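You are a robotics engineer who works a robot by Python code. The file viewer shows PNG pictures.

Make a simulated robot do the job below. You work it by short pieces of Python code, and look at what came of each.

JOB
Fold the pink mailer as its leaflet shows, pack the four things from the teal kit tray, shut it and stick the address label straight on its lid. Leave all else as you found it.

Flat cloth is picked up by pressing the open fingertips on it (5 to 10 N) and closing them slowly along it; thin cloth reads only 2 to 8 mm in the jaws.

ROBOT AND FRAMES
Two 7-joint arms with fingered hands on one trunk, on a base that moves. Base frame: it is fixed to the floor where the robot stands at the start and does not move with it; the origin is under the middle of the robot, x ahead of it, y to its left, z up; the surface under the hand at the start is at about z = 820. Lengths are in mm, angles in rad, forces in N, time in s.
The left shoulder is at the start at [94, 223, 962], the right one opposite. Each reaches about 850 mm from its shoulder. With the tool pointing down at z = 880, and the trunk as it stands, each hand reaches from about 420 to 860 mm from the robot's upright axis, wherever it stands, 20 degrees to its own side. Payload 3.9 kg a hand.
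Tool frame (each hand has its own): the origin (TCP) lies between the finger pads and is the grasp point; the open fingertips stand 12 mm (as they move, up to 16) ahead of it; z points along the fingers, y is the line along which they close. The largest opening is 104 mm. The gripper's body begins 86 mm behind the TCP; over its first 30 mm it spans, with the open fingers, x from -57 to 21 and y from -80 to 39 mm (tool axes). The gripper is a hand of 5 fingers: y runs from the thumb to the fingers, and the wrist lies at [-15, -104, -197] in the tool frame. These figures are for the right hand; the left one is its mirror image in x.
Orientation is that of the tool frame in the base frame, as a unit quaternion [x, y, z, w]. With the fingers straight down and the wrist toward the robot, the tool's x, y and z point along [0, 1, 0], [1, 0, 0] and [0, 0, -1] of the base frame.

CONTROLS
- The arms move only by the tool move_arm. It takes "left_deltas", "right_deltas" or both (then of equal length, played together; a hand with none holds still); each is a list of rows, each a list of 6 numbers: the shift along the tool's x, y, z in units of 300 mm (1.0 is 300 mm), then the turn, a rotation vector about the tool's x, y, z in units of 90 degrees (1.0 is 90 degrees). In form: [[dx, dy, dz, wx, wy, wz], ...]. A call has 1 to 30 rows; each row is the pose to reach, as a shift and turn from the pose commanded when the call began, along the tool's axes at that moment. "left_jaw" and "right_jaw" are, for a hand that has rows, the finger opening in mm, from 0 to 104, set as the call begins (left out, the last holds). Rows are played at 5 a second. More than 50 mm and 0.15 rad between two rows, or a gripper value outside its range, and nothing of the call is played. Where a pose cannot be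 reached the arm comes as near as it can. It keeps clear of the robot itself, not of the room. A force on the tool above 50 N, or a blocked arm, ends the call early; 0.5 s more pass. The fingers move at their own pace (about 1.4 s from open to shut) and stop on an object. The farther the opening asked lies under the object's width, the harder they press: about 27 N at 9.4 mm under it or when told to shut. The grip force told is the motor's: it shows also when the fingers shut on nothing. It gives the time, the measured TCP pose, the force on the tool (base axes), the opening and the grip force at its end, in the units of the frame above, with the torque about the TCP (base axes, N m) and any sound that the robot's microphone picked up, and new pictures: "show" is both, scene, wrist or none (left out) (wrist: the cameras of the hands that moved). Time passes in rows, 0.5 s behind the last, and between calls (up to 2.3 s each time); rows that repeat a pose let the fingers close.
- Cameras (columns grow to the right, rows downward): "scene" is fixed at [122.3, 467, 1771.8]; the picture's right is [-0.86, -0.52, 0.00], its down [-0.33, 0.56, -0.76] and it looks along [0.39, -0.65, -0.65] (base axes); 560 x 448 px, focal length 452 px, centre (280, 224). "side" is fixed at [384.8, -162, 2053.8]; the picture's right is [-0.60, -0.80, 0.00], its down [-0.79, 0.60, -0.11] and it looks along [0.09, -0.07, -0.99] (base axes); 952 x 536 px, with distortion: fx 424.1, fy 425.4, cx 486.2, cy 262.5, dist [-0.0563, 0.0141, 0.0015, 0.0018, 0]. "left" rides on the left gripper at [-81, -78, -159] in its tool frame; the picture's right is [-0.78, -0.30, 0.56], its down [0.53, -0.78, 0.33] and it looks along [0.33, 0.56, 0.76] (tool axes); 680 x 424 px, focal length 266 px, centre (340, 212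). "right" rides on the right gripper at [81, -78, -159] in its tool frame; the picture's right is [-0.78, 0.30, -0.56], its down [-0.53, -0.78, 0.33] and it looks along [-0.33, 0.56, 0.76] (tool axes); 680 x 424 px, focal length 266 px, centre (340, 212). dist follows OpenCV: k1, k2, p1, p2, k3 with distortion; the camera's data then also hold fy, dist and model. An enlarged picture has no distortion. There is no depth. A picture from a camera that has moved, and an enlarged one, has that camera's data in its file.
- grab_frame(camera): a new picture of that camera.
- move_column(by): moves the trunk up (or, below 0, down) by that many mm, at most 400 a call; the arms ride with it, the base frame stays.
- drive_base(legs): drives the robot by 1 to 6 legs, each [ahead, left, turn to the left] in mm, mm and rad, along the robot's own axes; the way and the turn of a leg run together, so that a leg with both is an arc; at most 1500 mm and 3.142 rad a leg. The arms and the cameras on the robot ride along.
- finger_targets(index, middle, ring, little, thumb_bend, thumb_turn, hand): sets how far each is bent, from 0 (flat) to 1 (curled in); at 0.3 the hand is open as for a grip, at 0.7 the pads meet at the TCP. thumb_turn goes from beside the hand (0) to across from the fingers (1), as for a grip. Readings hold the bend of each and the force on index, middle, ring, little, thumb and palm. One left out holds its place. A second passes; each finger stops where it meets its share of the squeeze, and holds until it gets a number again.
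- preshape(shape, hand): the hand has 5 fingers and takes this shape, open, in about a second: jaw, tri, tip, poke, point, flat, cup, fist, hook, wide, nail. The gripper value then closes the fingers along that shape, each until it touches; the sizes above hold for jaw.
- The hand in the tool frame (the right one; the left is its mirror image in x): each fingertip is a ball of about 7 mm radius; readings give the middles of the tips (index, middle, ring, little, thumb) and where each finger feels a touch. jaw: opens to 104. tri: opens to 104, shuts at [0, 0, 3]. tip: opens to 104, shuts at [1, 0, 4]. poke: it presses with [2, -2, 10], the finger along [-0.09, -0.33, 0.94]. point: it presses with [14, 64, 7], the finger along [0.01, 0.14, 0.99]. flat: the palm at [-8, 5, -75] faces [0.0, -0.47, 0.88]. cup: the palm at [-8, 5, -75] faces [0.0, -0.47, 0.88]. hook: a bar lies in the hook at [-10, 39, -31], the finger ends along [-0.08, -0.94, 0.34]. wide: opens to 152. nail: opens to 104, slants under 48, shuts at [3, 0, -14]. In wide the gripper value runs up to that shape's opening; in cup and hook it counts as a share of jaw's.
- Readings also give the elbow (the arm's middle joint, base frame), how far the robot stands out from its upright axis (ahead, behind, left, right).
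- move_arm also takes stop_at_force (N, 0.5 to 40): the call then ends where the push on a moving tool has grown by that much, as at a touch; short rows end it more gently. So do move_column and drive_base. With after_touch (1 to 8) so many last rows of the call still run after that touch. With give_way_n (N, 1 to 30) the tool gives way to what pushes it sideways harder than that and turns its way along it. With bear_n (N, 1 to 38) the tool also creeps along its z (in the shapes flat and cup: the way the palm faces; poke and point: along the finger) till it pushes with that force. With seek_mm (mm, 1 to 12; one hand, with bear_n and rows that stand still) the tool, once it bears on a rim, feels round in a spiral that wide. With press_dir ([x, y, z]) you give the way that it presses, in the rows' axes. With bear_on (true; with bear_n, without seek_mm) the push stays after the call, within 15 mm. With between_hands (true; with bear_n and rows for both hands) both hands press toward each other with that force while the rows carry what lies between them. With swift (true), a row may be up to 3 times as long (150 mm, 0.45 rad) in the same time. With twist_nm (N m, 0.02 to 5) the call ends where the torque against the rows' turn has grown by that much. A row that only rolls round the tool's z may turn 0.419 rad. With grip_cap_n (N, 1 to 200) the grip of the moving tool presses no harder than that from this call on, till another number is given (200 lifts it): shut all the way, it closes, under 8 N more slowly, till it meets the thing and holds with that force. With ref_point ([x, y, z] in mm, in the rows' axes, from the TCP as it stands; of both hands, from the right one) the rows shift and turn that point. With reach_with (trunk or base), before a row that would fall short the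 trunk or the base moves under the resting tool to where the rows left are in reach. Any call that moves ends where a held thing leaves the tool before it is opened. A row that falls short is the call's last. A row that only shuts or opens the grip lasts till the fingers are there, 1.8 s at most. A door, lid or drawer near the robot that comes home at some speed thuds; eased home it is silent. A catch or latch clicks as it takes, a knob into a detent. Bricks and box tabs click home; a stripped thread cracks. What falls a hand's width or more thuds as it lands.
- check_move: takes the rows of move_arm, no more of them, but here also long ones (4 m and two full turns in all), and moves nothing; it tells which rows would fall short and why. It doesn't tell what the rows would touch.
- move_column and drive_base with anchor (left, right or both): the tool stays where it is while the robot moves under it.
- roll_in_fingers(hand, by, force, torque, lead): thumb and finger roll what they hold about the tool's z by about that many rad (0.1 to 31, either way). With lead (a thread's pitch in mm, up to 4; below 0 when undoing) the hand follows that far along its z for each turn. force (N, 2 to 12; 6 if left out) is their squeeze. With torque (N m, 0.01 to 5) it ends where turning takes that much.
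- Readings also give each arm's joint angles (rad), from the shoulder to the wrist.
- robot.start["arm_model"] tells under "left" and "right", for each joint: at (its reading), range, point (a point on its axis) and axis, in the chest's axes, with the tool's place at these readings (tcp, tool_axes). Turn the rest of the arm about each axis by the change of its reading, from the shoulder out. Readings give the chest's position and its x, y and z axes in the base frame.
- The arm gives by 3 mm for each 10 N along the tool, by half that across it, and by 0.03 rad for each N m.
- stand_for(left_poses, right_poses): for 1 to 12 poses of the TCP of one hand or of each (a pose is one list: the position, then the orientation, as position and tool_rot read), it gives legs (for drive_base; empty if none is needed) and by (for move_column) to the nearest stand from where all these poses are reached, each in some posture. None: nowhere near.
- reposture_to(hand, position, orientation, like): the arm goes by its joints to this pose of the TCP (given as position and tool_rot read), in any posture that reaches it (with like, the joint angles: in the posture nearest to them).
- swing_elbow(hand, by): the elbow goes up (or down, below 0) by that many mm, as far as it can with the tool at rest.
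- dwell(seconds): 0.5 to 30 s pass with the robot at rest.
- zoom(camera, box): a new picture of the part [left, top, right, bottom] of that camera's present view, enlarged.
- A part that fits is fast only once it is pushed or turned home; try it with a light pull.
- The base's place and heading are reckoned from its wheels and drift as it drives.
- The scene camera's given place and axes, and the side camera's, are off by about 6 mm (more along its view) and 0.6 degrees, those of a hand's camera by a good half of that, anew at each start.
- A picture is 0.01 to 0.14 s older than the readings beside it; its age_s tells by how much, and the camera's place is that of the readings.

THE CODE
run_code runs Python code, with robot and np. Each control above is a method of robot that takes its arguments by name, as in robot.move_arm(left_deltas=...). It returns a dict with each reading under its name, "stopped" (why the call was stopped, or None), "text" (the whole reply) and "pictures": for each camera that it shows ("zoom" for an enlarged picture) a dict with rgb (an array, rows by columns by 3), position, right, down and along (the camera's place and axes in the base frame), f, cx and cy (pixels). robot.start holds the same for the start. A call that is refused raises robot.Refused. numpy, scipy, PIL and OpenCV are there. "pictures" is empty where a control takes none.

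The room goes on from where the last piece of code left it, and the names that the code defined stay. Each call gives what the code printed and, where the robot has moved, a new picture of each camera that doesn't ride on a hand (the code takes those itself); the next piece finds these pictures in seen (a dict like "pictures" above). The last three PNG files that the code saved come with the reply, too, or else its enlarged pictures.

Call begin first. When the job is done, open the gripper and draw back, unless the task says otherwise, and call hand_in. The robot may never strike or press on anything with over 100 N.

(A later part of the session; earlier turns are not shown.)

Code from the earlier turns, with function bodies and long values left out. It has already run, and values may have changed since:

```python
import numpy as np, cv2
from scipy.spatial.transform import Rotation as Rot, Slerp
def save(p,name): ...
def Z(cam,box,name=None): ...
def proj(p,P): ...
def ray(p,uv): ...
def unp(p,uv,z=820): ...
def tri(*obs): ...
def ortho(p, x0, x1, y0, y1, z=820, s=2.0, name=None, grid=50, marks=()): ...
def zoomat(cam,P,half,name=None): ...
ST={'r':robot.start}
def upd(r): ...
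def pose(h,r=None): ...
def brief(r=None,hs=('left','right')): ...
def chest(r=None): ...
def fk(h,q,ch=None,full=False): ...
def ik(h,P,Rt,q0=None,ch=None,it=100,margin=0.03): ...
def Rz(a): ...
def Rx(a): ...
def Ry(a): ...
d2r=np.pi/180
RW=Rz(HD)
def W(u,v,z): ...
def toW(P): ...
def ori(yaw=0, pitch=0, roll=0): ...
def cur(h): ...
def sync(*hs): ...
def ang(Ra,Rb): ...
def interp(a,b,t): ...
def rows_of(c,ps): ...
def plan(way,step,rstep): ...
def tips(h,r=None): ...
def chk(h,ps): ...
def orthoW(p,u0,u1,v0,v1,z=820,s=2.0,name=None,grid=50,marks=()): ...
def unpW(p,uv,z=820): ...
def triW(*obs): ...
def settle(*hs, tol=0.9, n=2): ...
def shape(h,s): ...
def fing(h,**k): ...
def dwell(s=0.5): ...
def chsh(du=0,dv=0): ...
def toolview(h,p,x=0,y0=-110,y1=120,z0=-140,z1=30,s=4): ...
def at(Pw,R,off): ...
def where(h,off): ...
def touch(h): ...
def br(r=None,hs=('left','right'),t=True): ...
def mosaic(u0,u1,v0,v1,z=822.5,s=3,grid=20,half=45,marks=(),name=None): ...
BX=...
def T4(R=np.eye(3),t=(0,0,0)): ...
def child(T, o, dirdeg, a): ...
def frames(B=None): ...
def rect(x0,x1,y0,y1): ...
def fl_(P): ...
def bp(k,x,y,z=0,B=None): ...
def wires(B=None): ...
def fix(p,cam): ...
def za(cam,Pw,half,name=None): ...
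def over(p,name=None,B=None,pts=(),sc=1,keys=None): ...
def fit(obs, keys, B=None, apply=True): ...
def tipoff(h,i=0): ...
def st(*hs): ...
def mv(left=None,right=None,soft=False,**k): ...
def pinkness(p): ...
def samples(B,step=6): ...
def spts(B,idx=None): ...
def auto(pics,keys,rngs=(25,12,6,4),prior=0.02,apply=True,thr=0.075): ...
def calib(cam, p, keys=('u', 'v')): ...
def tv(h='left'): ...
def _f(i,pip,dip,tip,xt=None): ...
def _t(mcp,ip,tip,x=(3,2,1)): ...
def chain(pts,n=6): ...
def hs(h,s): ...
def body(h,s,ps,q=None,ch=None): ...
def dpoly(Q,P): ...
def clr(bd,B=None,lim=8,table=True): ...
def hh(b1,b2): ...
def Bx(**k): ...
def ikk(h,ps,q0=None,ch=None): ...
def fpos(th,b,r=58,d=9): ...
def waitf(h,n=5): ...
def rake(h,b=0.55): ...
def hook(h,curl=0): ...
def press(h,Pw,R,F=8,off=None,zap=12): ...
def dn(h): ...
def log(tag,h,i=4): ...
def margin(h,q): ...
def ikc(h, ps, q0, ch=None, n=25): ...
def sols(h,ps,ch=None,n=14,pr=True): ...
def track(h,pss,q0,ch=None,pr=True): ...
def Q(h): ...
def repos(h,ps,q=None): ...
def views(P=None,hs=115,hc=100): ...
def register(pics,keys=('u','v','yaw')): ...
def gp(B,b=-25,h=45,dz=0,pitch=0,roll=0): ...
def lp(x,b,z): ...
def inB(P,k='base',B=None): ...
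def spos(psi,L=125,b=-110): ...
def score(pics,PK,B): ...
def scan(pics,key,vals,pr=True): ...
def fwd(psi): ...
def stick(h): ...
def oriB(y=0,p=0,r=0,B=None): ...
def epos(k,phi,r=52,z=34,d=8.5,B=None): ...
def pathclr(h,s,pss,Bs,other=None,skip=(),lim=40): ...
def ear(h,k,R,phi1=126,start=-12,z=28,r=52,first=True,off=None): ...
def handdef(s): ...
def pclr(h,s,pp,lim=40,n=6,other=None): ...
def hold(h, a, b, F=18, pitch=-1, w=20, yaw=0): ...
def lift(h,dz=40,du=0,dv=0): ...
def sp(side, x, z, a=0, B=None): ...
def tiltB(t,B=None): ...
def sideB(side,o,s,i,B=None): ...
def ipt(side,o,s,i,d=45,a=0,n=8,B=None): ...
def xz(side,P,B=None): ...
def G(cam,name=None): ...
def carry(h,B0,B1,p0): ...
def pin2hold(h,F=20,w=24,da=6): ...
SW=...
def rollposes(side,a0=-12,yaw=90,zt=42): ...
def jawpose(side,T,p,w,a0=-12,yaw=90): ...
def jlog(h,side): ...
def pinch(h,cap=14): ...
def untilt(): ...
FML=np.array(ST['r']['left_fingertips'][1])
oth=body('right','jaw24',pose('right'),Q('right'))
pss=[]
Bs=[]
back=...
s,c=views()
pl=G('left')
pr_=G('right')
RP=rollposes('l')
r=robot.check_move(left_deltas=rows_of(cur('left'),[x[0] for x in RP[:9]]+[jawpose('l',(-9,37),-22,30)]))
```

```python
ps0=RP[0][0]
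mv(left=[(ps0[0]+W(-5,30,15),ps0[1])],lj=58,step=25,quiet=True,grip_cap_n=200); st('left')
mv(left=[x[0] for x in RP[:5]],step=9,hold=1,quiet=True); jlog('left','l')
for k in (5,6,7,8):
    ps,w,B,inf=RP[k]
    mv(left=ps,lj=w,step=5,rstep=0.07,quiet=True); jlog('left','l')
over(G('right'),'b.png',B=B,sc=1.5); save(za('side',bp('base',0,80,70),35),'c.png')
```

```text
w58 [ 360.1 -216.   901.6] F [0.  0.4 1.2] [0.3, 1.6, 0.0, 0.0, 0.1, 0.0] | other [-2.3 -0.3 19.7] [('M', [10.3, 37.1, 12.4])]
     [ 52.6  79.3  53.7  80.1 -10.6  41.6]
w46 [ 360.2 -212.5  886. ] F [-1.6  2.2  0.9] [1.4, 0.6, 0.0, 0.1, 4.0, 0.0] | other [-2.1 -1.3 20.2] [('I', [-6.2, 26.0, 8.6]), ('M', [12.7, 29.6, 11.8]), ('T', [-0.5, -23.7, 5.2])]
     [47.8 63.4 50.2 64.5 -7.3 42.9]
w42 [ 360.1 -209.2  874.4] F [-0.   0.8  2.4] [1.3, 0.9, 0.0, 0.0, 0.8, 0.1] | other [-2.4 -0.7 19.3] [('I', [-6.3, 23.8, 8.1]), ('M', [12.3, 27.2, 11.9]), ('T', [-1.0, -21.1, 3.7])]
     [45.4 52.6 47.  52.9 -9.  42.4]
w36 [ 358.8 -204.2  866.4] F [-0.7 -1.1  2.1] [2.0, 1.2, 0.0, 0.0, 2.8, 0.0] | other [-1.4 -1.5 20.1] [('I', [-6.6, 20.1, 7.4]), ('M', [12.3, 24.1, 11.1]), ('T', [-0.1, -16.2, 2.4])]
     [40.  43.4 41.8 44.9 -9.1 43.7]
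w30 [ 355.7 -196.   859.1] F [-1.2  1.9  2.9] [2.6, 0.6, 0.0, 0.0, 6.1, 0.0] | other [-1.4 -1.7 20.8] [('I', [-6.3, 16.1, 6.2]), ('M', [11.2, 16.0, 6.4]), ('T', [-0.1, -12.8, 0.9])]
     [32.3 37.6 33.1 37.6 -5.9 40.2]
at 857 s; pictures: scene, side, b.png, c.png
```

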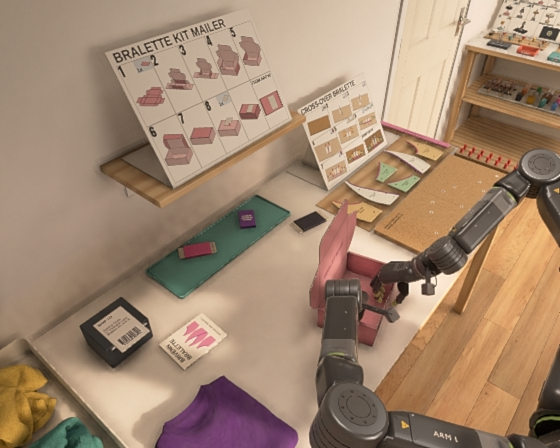

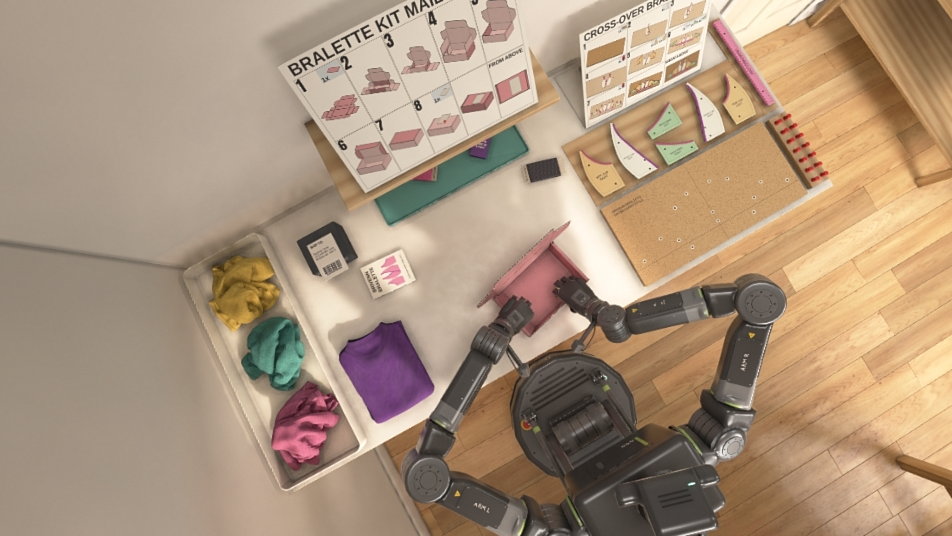

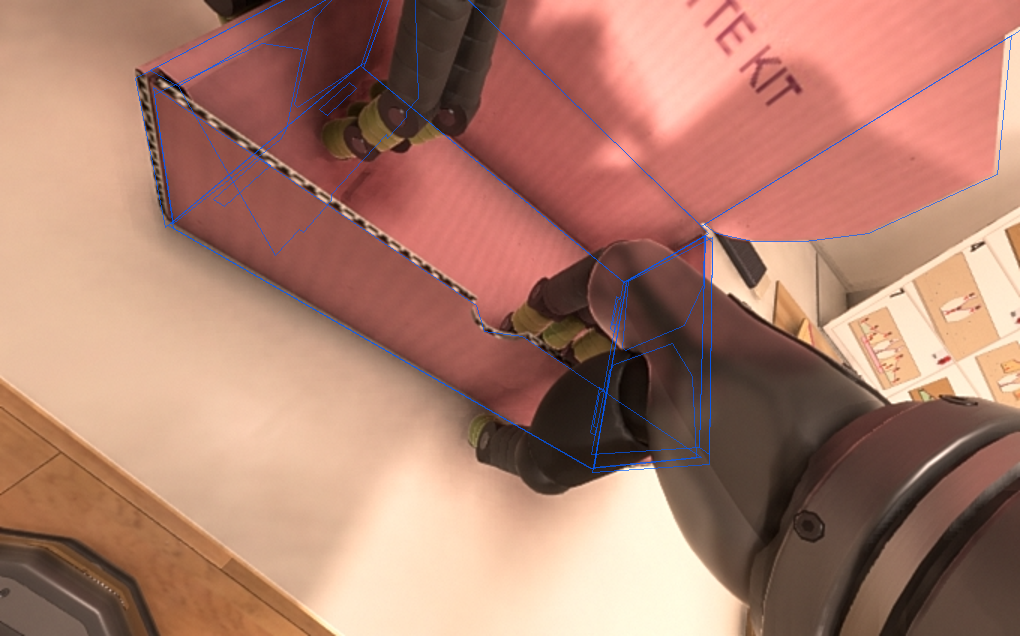

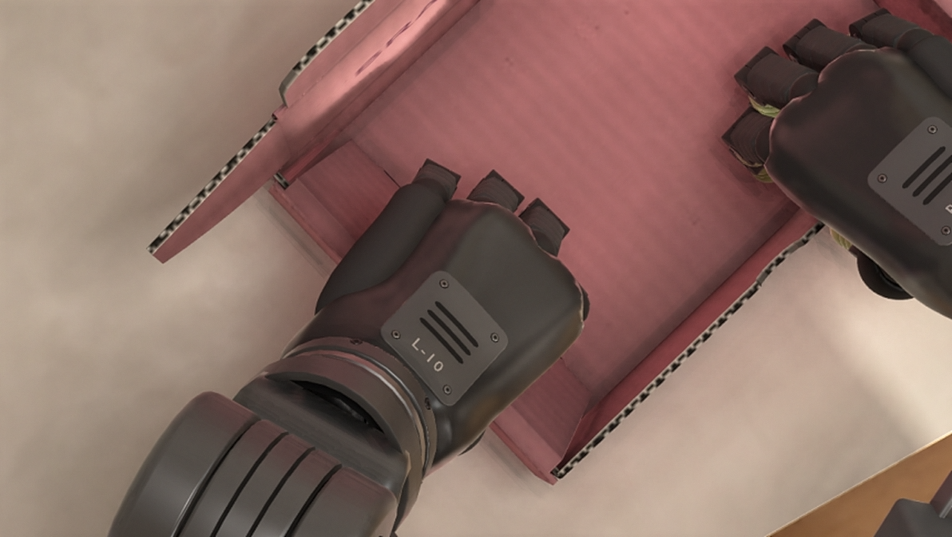

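```python
for T,p,w in (((-9,38),-12,27),((-9.5,37),-21,31),((-9.5,35.5),-20,26),((-9.5,33.5),-18,21),((-9.5,31),-16,16),((-9.5,29),-14,11),((-9.5,27.5),-12,7),((-9.5,26),-10,3)):
    mv(left=jawpose('l',T,p,w),lj=w,step=2.5,rstep=0.055,hold=1,quiet=True); jlog('left','l')
    if max(ST['r']['left_finger forces'])>22: break
over(G('right'),'b.png',B=sideB('l',90,90,90),sc=1.5); save(za('side',bp('base',0,80,70),35),'c.png')
```

```text
w28 [ 355.8 -193.   852.2] F [-1.1  1.1  2.5] [1.2, 1.2, 0.1, 0.1, 3.5, 0.1] | other [-1.7 -0.9 19.6] [('I', [-6.1, 14.4, 5.7]), ('M', [13.3, 15.4, 8.6]), ('T', [0.1, -14.3, 1.5])]
     [29.4 30.3 30.2 30.7 -7.7 39.8]
w33 [ 356.7 -194.8  841.8] F [0.5 3.1 4.3] [1.8, 2.7, 0.0, 0.0, 6.9, 0.0] | other [-1.6  0.1 20.2] [('I', [-5.6, 16.0, 6.3]), ('M', [13.8, 19.9, 10.7]), ('T', [-0.1, -15.1, 0.1])]
     [30.4 21.6 32.2 20.3 -8.  36.1]
w28 [ 355.4 -193.9  841.9] F [0.2 1.1 3.9] [5.0, 4.2, 1.1, 0.0, 11.9, 0.0] | other [-2.8 -0.7 19.5] [('I', [-6.6, 16.3, 6.4]), ('M', [13.8, 18.7, 10.4]), ('R', [28.3, 14.8, 4.8]), ('T', [0.1, -14.4, 0.2])]
     [28.9 21.  31.  20.4 -7.1 36.5]
w24 [ 354.8 -189.4  844.2] F [0.8 2.2 5.5] [6.7, 4.1, 0.7, 0.0, 13.8, 0.0] | other [-2.9 -0.7 19.8] [('I', [-5.8, 13.8, 6.0]), ('M', [14.5, 17.2, 10.0]), ('R', [28.3, 11.9, 3.4]), ('T', [0.2, -12.1, 0.2])]
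     [23.5 23.8 26.5 22.7 -8.9 35.2]
w20 [ 353.5 -184.6  846. ] F [-0.9  2.4  6.4] [5.9, 3.7, 1.6, 0.1, 13.9, 0.0] | other [-1.  -0.3 18.8] [('I', [-5.6, 10.4, 5.7]), ('M', [13.5, 12.1, 9.3]), ('R', [26.6, 9.4, 1.6]), ('T', [0.6, -9.5, 0.9])]
     [20.6 24.  21.6 24.5 -8.5 34.8]
w14 [ 352.1 -176.6  848.1] F [1.7 4.5 5.2] [6.7, 2.1, 0.9, 0.0, 14.1, 0.1] | other [-2.1 -1.5 20. ] [('I', [-6.1, 6.3, 3.8]), ('M', [10.6, 5.9, 3.3]), ('R', [28.0, 6.2, 0.7]), ('T', [0.6, -5.1, -0.1])]
  >> heard: click, click
     [13.2 26.6 13.5 26.6 -6.2 32.1]
w13 [ 352.1 -176.4  848.1] F [1.2 1.5 5. ] [9.9, 4.3, 1.3, 0.0, 16.4, 0.0] | other [-1.7 -1.2 21.5] [('I', [-6.2, 6.3, 3.1]), ('M', [10.4, 5.3, 3.3]), ('R', [27.9, 6.5, -0.3]), ('T', [0.2, -4.2, 0.2])]
  >> heard: click, click
     [11.8 26.8 13.2 26.6 -6.7 31.4]
w10 [ 351.8 -175.3  848.1] F [ 1.1 -2.3  7.9] [12.4, 6.5, 2.0, 0.0, 19.4, 0.1] | other [-1.6  0.1 17.7] [('I', [-6.3, 8.0, 4.5]), ('M', [10.5, 6.6, 4.5]), ('R', [28.5, 6.4, -0.3]), ('T', [0.4, -3.6, 1.1])]
     [12.2 25.9 12.1 26.6 -5.5 31.5]
at 866 s; pictures: scene, side, b.png, c.png
```

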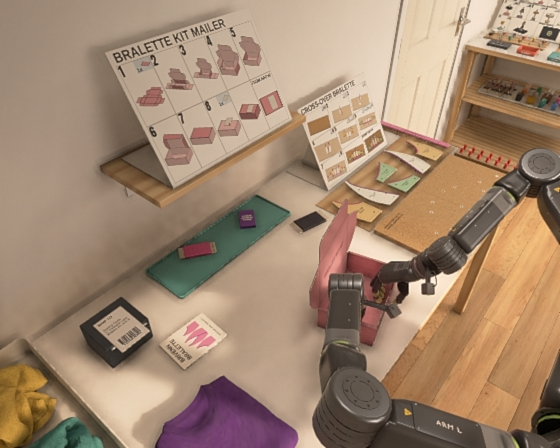

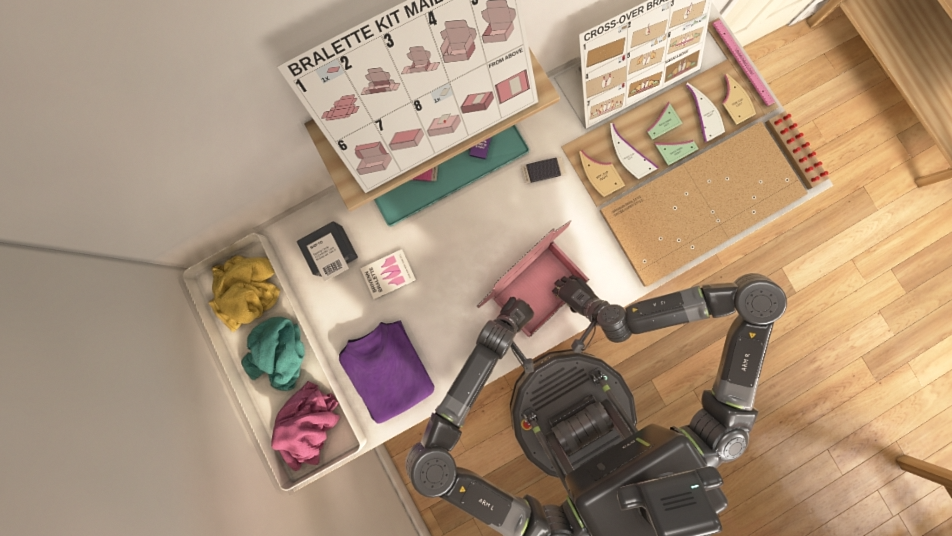

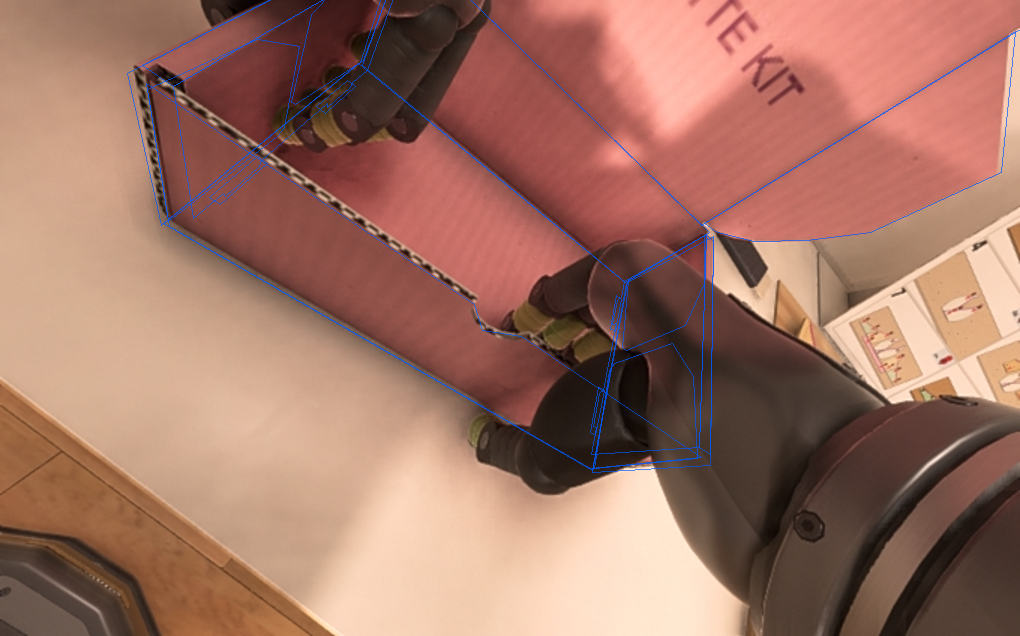

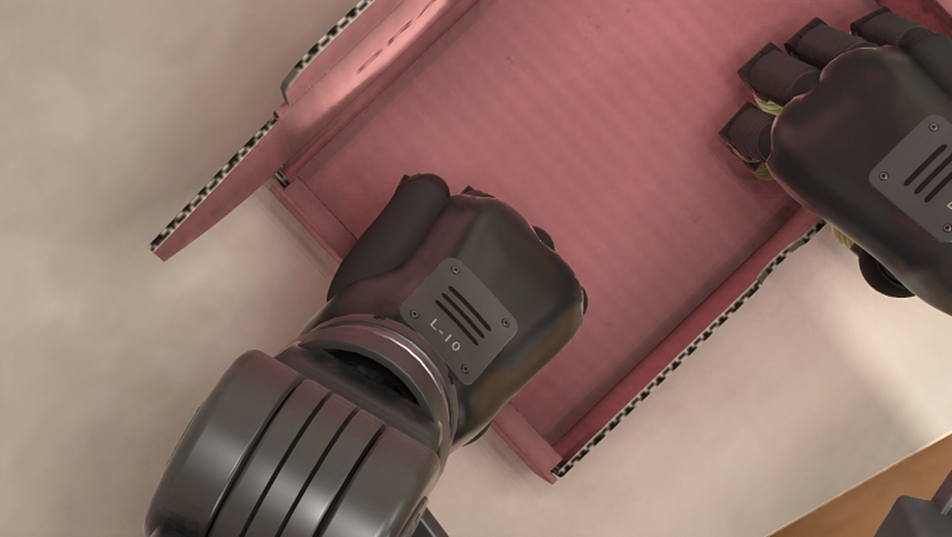

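```python
BX.update(lo=90,ls=90,li=90)
mv(left=jawpose('l',(-14,27),-8,22),lj=22,step=2,rstep=0.05,hold=2,quiet=True); jlog('left','l')
mv(left=jawpose('l',(-17,27),-3,28),lj=28,quiet=True,step=5); jlog('left','l')
lift('left',85)
mv(left=(cur('left')[0]+W(-50,110,20),None),quiet=True); log('','left',1)
pr_=G('right'); save(pr_,'b.png')
uv=proj(pr_,W(*bp('base',10,105,5))); Z('right',[uv[0]-80,uv[1]-50,uv[0]+80,uv[1]+50],'a.png')
save(za('side',bp('base',0,0,30),48),'c.png')
```

```text
w22 [ 355.  -184.8  842.3] F [-0.1  0.1  0.1] [0.0, 0.0, 0.0, 0.0, 0.0, 0.0] | other [-1.9 -0.4 21. ] []
  >> heard: click, click
     [ 21.3  20.8  22.2  20.8 -15.1  27.1]
w28 [ 354.6 -189.3  845.7] F [-0.7  0.   0.4] [0.0, 0.0, 0.0, 0.0, 0.0, 0.1] | other [-1.1 -0.7 20.8] []
     [ 25.5  24.   26.4  24.2 -17.   27.1]
 [303.  -78.5 949.6] F [-0.2  0.6  0.1] [0.0, 0.0, 0.0, 0.1, 0.0, 0.0] | other [-0.9  0.5 19.9] []
at 872 s; pictures: scene, side, b.png, a.png, c.png
```

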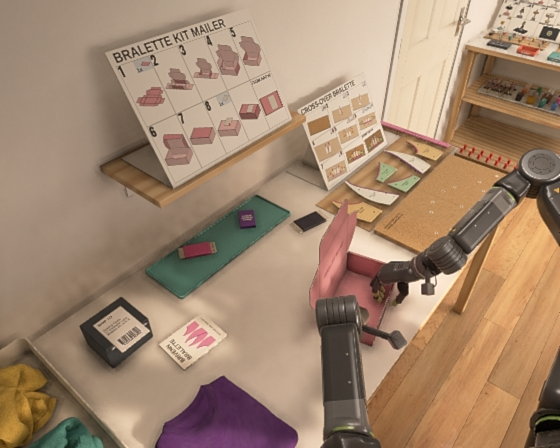

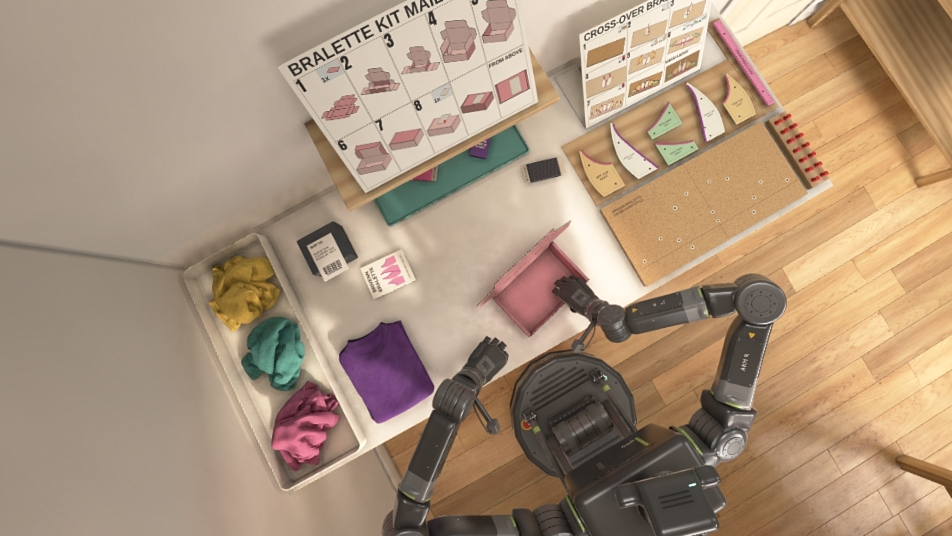

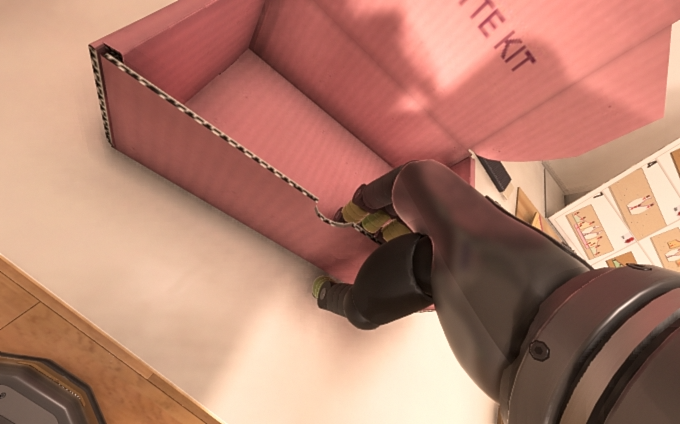

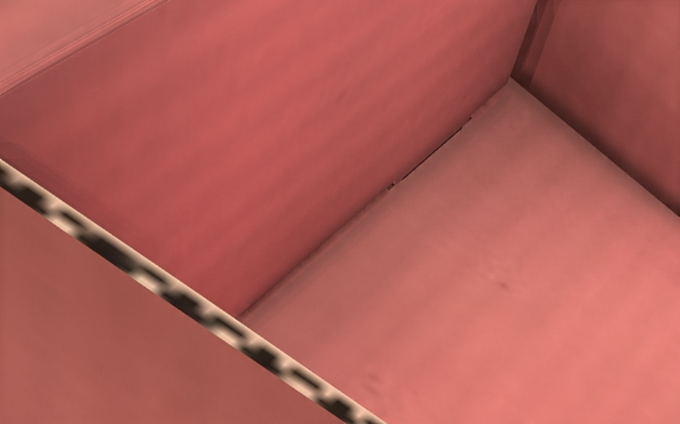

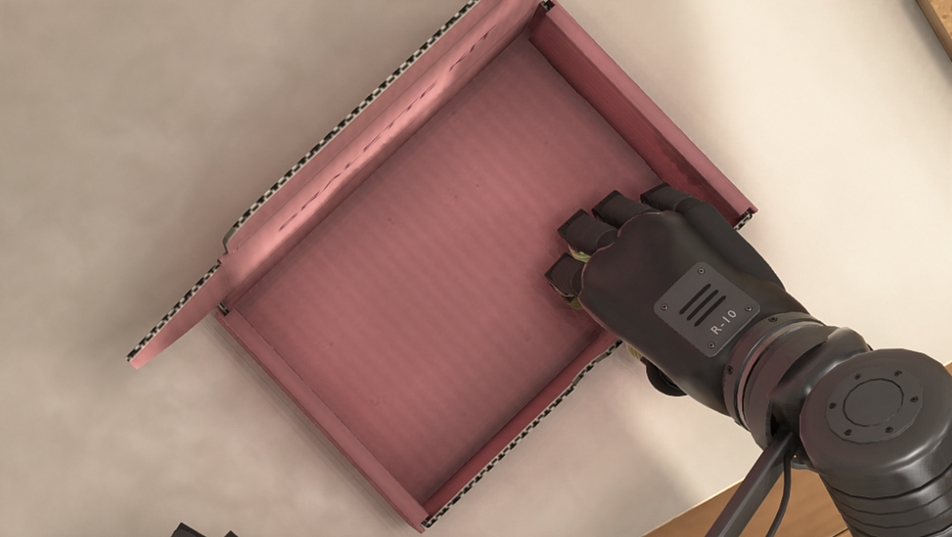

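```python
c1=za('scene',(850,-230,830),62); save(c1,'a.png')
orthoW(c1,720,960,-480,40,z=835,s=1.9,name='b.png')
s1=za('side',(760,-200,830),110); orthoW(s1,540,940,-560,260,z=830,s=1.2,name='c.png')
```

```text
at 872 s; pictures: a.png, b.png, c.png
```

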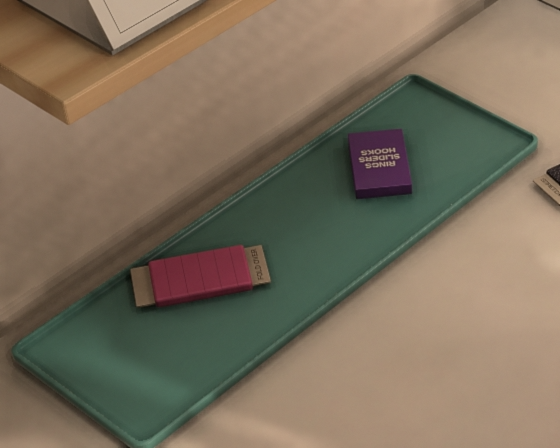

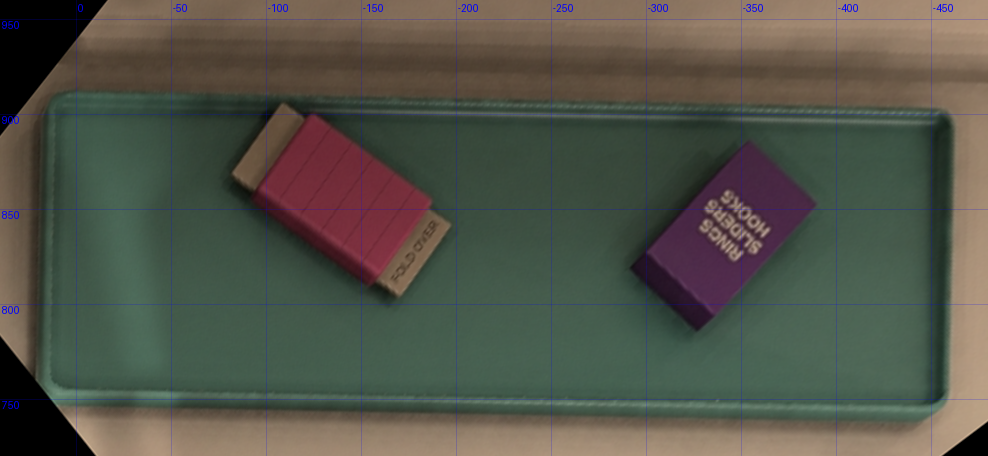

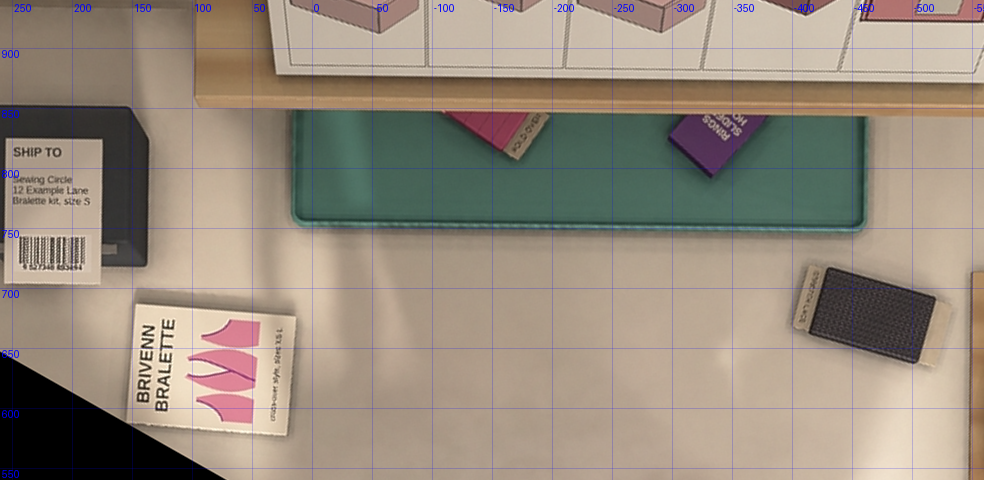

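```python
def PQ(ps): return [float(x) for x in np.r_[ps[0],Rot.from_matrix(ps[1]).as_quat()]]
E=(W(852,-142,834),ori(-37)); PB=(W(840,-342,836),ori(-43)); PB2=(W(840,-342,836),ori(47)); BK=(W(632,81,832),ori(-4.5)); LC=(W(680,-466,833),ori(-15))
for nm,l,r_ in (('E',[E],None),('PB',None,[PB]),('PB2',None,[PB2]),('BK',[BK],None),('LC',None,[LC]),('all',[E,BK],[PB,LC]),('all+box',[E,BK,(W(500,-240,835),ori(0))],[PB,LC,(W(500,-150,835),ori(0))])):
    k={}
    if l: k['left_poses']=[PQ(x) for x in l]
    if r_: k['right_poses']=[PQ(x) for x in r_]
    print(nm,robot.stand_for(**k)['text'][:200].replace('\n',' | '))
print(ST['r']['stands out'], toW(np.array(ST['r']['chest position'])), np.round(np.array(ST['r']['chest axes']),2).tolist())
print(np.array(robot.start['chest position']), robot.start['chest axes'], robot.start['trunk travel left (down, up)'], robot.start['stands out'])
import inspect
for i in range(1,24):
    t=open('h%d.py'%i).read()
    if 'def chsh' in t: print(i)
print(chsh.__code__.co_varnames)
```

```text
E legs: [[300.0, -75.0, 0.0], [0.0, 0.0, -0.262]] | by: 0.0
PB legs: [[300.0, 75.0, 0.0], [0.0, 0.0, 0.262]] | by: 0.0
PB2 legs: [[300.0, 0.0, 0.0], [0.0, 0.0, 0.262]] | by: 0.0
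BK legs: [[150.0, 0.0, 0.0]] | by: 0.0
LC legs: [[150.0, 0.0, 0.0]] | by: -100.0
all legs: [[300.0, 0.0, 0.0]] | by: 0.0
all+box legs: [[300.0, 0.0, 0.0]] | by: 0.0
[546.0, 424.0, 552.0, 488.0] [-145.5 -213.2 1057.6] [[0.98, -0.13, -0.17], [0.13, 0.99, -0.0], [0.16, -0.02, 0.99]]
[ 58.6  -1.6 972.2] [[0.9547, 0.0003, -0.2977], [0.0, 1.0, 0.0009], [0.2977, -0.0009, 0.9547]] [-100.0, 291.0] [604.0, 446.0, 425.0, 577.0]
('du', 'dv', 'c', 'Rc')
at 872 s; pictures: scene, side
```

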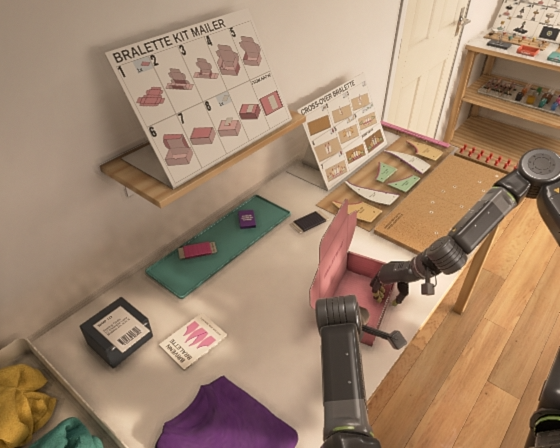

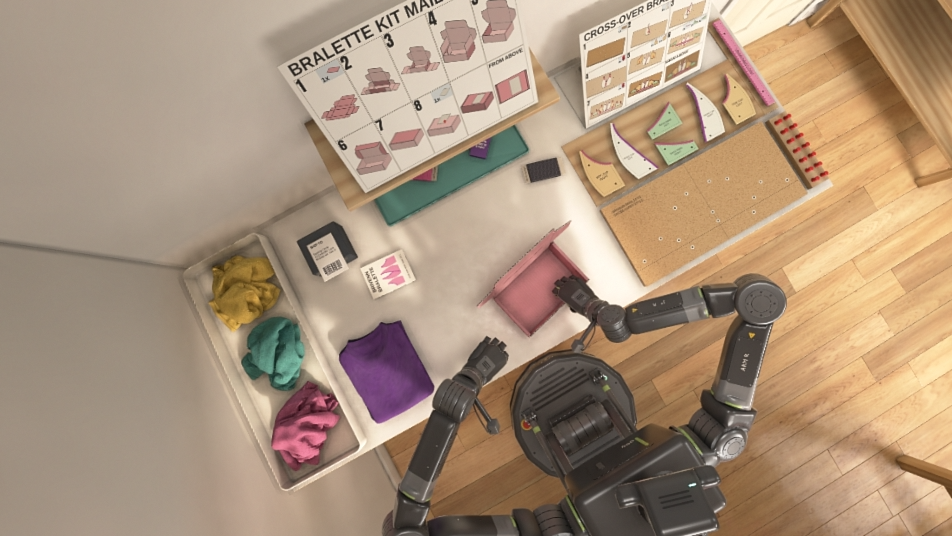

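```python
def chs(ua,va,low=1.0):
    # chest pose for axis at (ua,va); low=0: as now, 1: as at the start
    pit=np.interp(low,[0,1,2],[9.6,17.3,25])*d2r; du=np.interp(low,[0,1,2],[21,58.6,100]); z=np.interp(low,[0,1,2],[1058,972,890])
    return W(ua+du,va,z), RW@Ry(pit)
print(chest()[1].round(2), chs(-167,-215,0)[1].round(2))
for ua in (-20,20,60):
  for low in (0,1):
    o=[]
    for nm,h,ps in (('E','left',E),('PB','right',PB),('PB2','right',PB2),('BK','left',BK),('LC','right',LC),('boxL','left',(W(500,-240,835),ori(0))),('boxR','right',(W(500,-150,835),ori(0)))):
        q=ikc(h,ps,Q(h),chs(ua,-215,low))
        o.append('%s:%s'%(nm,'x' if q is None else '%.2f/q4=%.1f'%(margin(h,q).min(),q[3])))
    print(ua,low,' '.join(o))
```

```text
[[ 1.   0.1  0.2]
 [-0.1  1.  -0. ]
 [-0.2 -0.   1. ]] [[ 1.   0.1  0.2]
 [-0.1  1.  -0. ]
 [-0.2  0.   1. ]]
-20 0 E:x PB:x PB2:x BK:0.93/q4=1.4 LC:0.79/q4=1.2 boxL:0.56/q4=1.8 boxR:0.55/q4=1.7
-20 1 E:x PB:x PB2:x BK:0.74/q4=1.6 LC:0.63/q4=1.4 boxL:0.52/q4=1.9 boxR:0.52/q4=1.8
20 0 E:x PB:x PB2:x BK:0.88/q4=1.6 LC:0.74/q4=1.5 boxL:0.53/q4=1.9 boxR:0.52/q4=1.8
20 1 E:x PB:x PB2:x BK:0.71/q4=1.8 LC:0.58/q4=1.6 boxL:0.50/q4=2.0 boxR:0.50/q4=1.9
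60 0 E:x PB:x PB2:x BK:0.71/q4=1.8 LC:0.70/q4=1.6 boxL:0.47/q4=2.0 boxR:0.50/q4=1.9
60 1 E:0.09/q4=0.1 PB:0.37/q4=0.5 PB2:0.24/q4=0.3 BK:0.59/q4=1.9 LC:0.54/q4=1.8 boxL:0.39/q4=2.1 boxR:0.49/q4=2.0
at 872 s; pictures: none, as the robot has not moved
```

```python
s1=Z('side',[440,330,800,536],'a.png')
c1=Z('scene',[380,280,560,448],'b.png')
for P in ((-167,-215,0),(-146,-213,1058),(-46,-213,1058),(-46,-213,900),(-46,-213,800),(-146,-213,800)):
    print(P,proj(s1,W(*P)),proj(c1,W(*P)))
print(toW(pose('left')[0]))
ps=(W(200,40,980),ori(-125,25))
print(robot.check_move(left_deltas=rows_of(cur('left'),[ps]))['text'][:300])
```

```text
(-167, -215, 0) [326.7 183.8] [319.2 753.2]
(-146, -213, 1058) [532.5 427.7] [732.8 278.9]
(-46, -213, 1058) [473.8 325.9] [565.5 195.1]
(-46, -213, 900) [425.1 272.3] [482.4 313.5]
(-46, -213, 800) [400.8 245.6] [438.6 375.8]
(-146, -213, 800) [446.3 325. ] [569.9 453.8]
[287.4 -60.4 954.8]
every row is in reach
left fingertips at the last pose, as now bent (base frame): [[184.0, 4.0, 985.0], [198.0, -8.0, 985.0], [211.0, -19.0, 987.0], [224.0, -27.0, 1000.0], [216.0, 28.0, 967.0]]
at 872 s; pictures: scene, side, a.png, b.png
```

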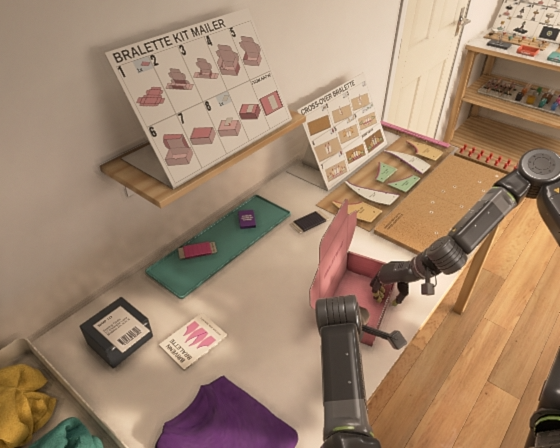

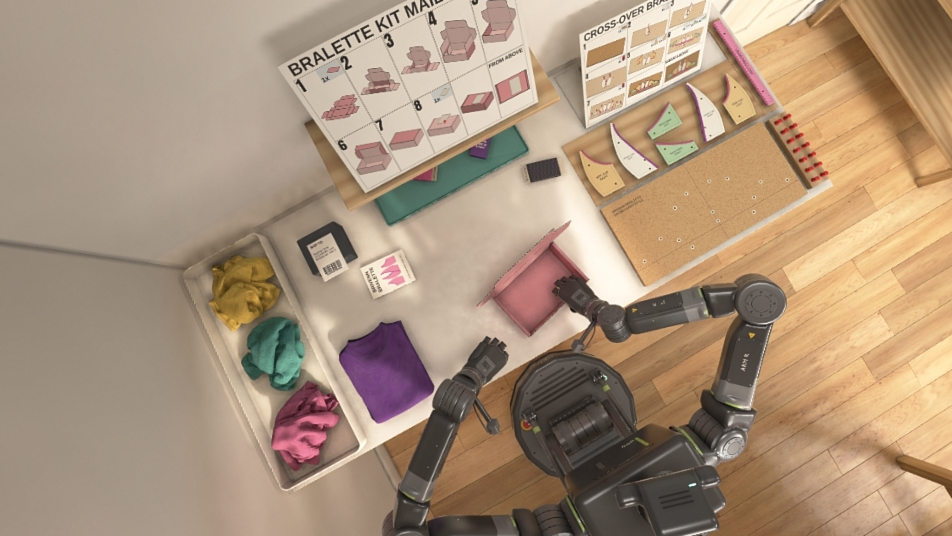

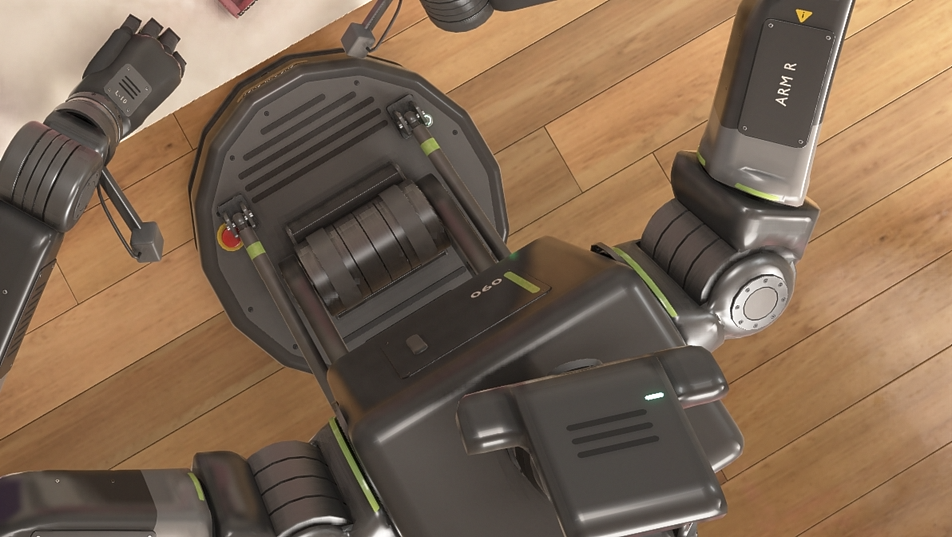

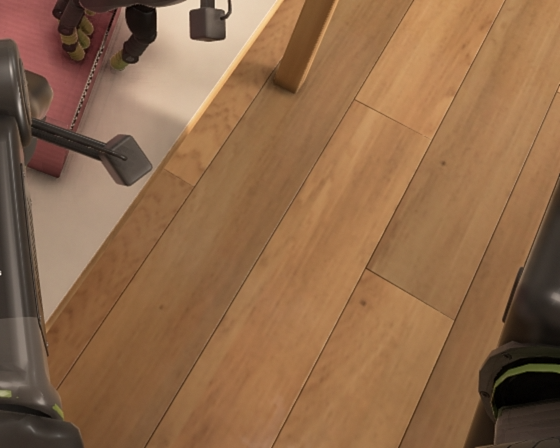

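```python
lift('right',33)
s,c=views(); auto([s,c,G('right')],['u','v','yaw','b','f','lid'],rngs=(6,4))
Pp=bp('f',44,35); mv(right=(W(*Pp),oriB(0,0)),step=8,quiet=True); st('right')
pinch('right',18)
B0=dict(BX); PR0=cur('right')
BN=Bx(u=455,v=-215,yaw=-2)
mv(right=[carry('right',B0,Bx(u=B0['u']+(BN['u']-B0['u'])*t,v=B0['v']+(BN['v']-B0['v'])*t,yaw=B0['yaw']+(BN['yaw']-B0['yaw'])*t),PR0) for t in np.linspace(0,1,7)[1:]],step=12,hold=2)
BX.update(u=455,v=-215,yaw=0)
s,c=views(); auto([s,c],['u','v','yaw']); auto([s,c],['u','v','yaw','b','f','lid'],rngs=(5,4)); over(s,'a.png'); over(c,'b.png')
```

```text
fit {'u': 375.8, 'v': -270.0, 'yaw': 13.6, 'b': 87.0, 'f': 90.5, 'lid': -0.9} med res 1.21 [258, 234, 136]
R [ 314.1 -320.2  864.6] F [-0.3  0.1  0.2] w 0.2 ff [7.8, 6.4, 0.1, 0.0, 14.2, 0.0] err [-0.6  0.5 -0.9]  touch I:[5.9 2.7 1.2]@[ 315.3 -313.8  863.4] M:[-9.8  3.   1.6]@[ 319.3 -329.   863. ] T:[ 2.5 -1.   0.7]@[ 312.6 -318.   863.9]
R [ 382.3 -246.5  865.9] F [ 0.4 -0.  -0.1] w 0.2 ff [8.9, 5.0, 0.0, 0.0, 13.9, 0.1] err [-0.2  1.   0.4]  touch I:[7.3 3.7 1.8]@[ 386.2 -239.3  864.1] M:[-10.1   1.6   0.3]@[ 383.6 -256.6  865.6] T:[ 1.5 -0.5  1.6]@[ 381.8 -245.   864.3]
fit {'u': 458.4, 'v': -222.1, 'yaw': -8.8} med res 0.86 [337, 155]
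fit {'u': 458.0, 'v': -222.2, 'yaw': -8.8, 'b': 87.7, 'f': 90.4, 'lid': -2.7} med res 0.89 [345, 159]
at 882 s; pictures: scene, side, a.png, b.png
```

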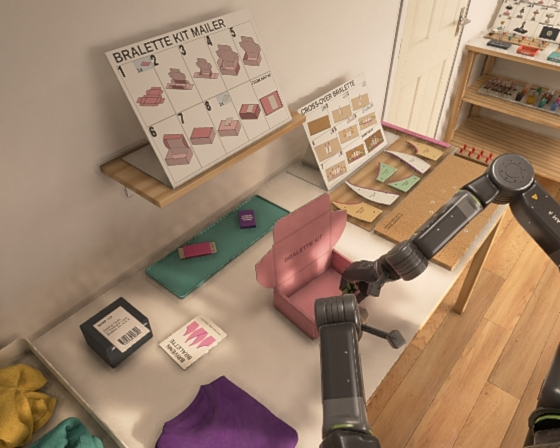

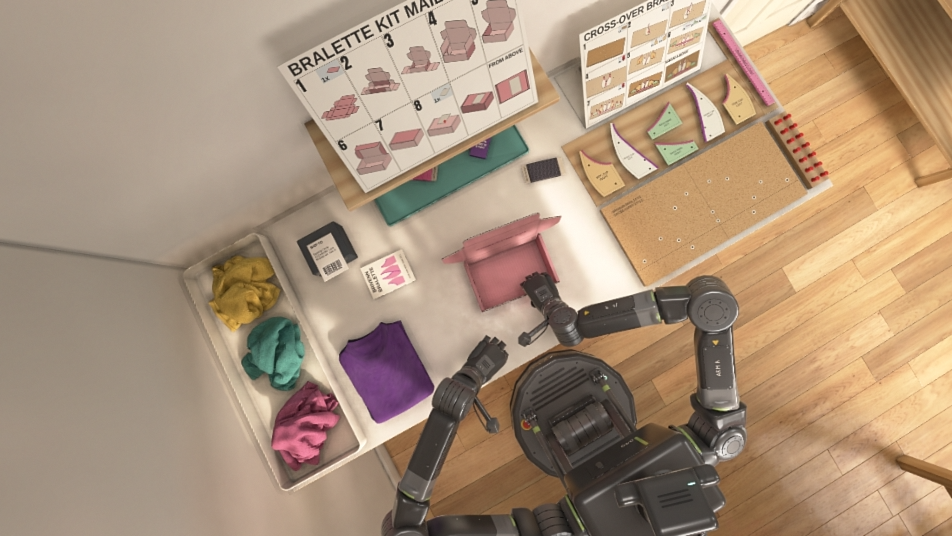

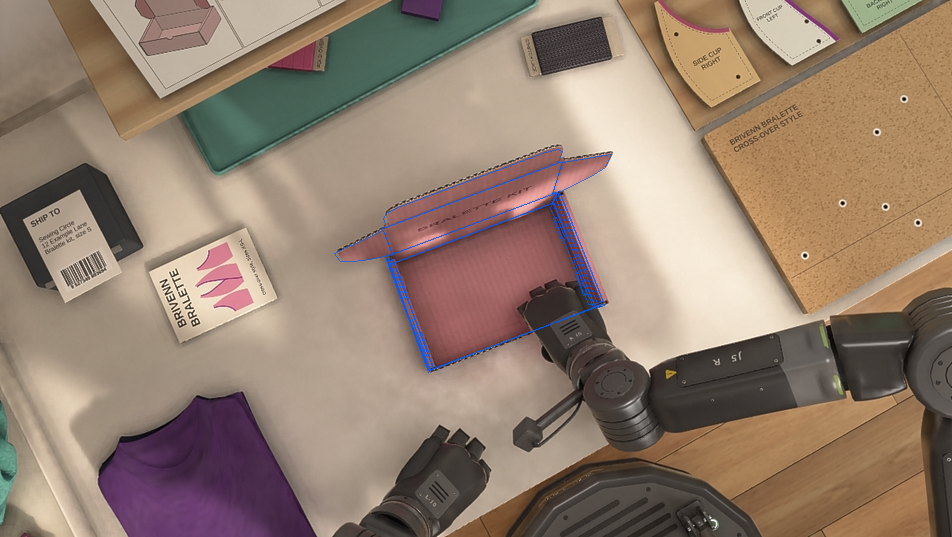

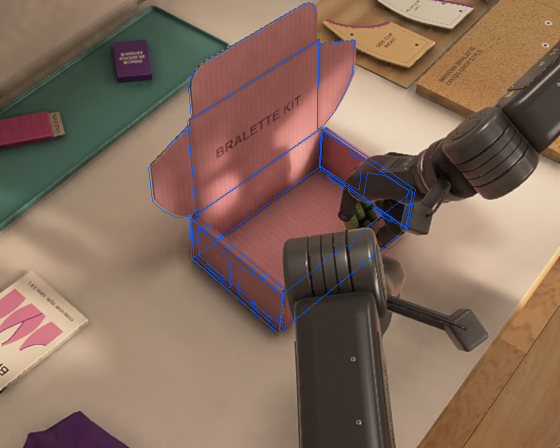

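```python
B0=dict(BX); PR0=cur('right')
BN=Bx(u=452,v=-215,yaw=2)
mv(right=[carry('right',B0,Bx(u=B0['u']+(BN['u']-B0['u'])*t,v=B0['v']+(BN['v']-B0['v'])*t,yaw=B0['yaw']+(BN['yaw']-B0['yaw'])*t),PR0) for t in np.linspace(0,1,4)[1:]],step=6,hold=2,quiet=True)
mv(right=(None,None),rj=26,hold=3,grip_cap_n=200,quiet=True)
lift('right',75)
pr=[(W(350,-400,960),ori(0,0)),(W(400,-470,960),ori(-15,0))]; pl_=[(W(330,20,960),ori(-40,0)),(W(400,70,960),ori(-4.5,0))]
BX.update(u=452,v=-215,yaw=0)
pclr('right','jaw26',pr); pclr('left','jaw28',pl_)
mv(right=pr,left=pl_,rj=80,lj=104)
s,c=views(); auto([s,c],['u','v','yaw']); auto([s,c],['u','v','yaw','b','f','lid'],rngs=(5,4))
r=upd(robot.drive_base(legs=[[150,0,0]])); sync(); br(); print(r['robot x, y, heading'],toW(np.array(r['chest position'])))
pl=G('left'); pr_=G('right'); over(pl,'a.png',sc=1.5); over(pr_,'b.png',sc=1.5)
print(Q('left').round(2),Q('right').round(2))
```

```text
right clear [(99,), (99,)]
left clear [(99,), (99,)]
L [399.1  71.3 959.9] F [ 0.1 -0.7 -0.7] w 95.6 ff [0.1, 0.0, 0.1, 0.0, 0.0, 0.1] err [-0.9  1.3 -0.1] 
R [ 398.9 -470.4  960.7] F [ 0.1  0.1 -0.4] w 79.1 ff [0.0, 0.1, 0.1, 0.1, 0.1, 0.1] err [-1.1 -0.4  0.7] 
fit {'u': 454.4, 'v': -223.6, 'yaw': -5.2} med res 1.25 [423, 231]
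fit {'u': 455.0, 'v': -223.3, 'yaw': -5.2, 'b': 87.5, 'f': 90.9, 'lid': -1.5} med res 0.89 [389, 224]
L [554.4  72.1 957.1] F [ 0.1  0.  -0.5] w 95.6 ff [0.0, 0.1, 0.0, 0.0, 0.1, 0.0]  
R [ 556.1 -468.8  960.5] F [-0.6  0.2 -0.4] w 79.1 ff [0.0, 0.0, 0.1, 0.1, 0.0, 0.0]  
[-34.1, -212.2, -0.128] [   8.2 -214.4 1067. ]
[ 2.3  1.  -2.   1.8  1.4 -1.1  0.7] [ 2.4  0.8 -2.1  1.8  1.4 -1.2  1.3]
at 894 s; pictures: scene, side, a.png, b.png
```

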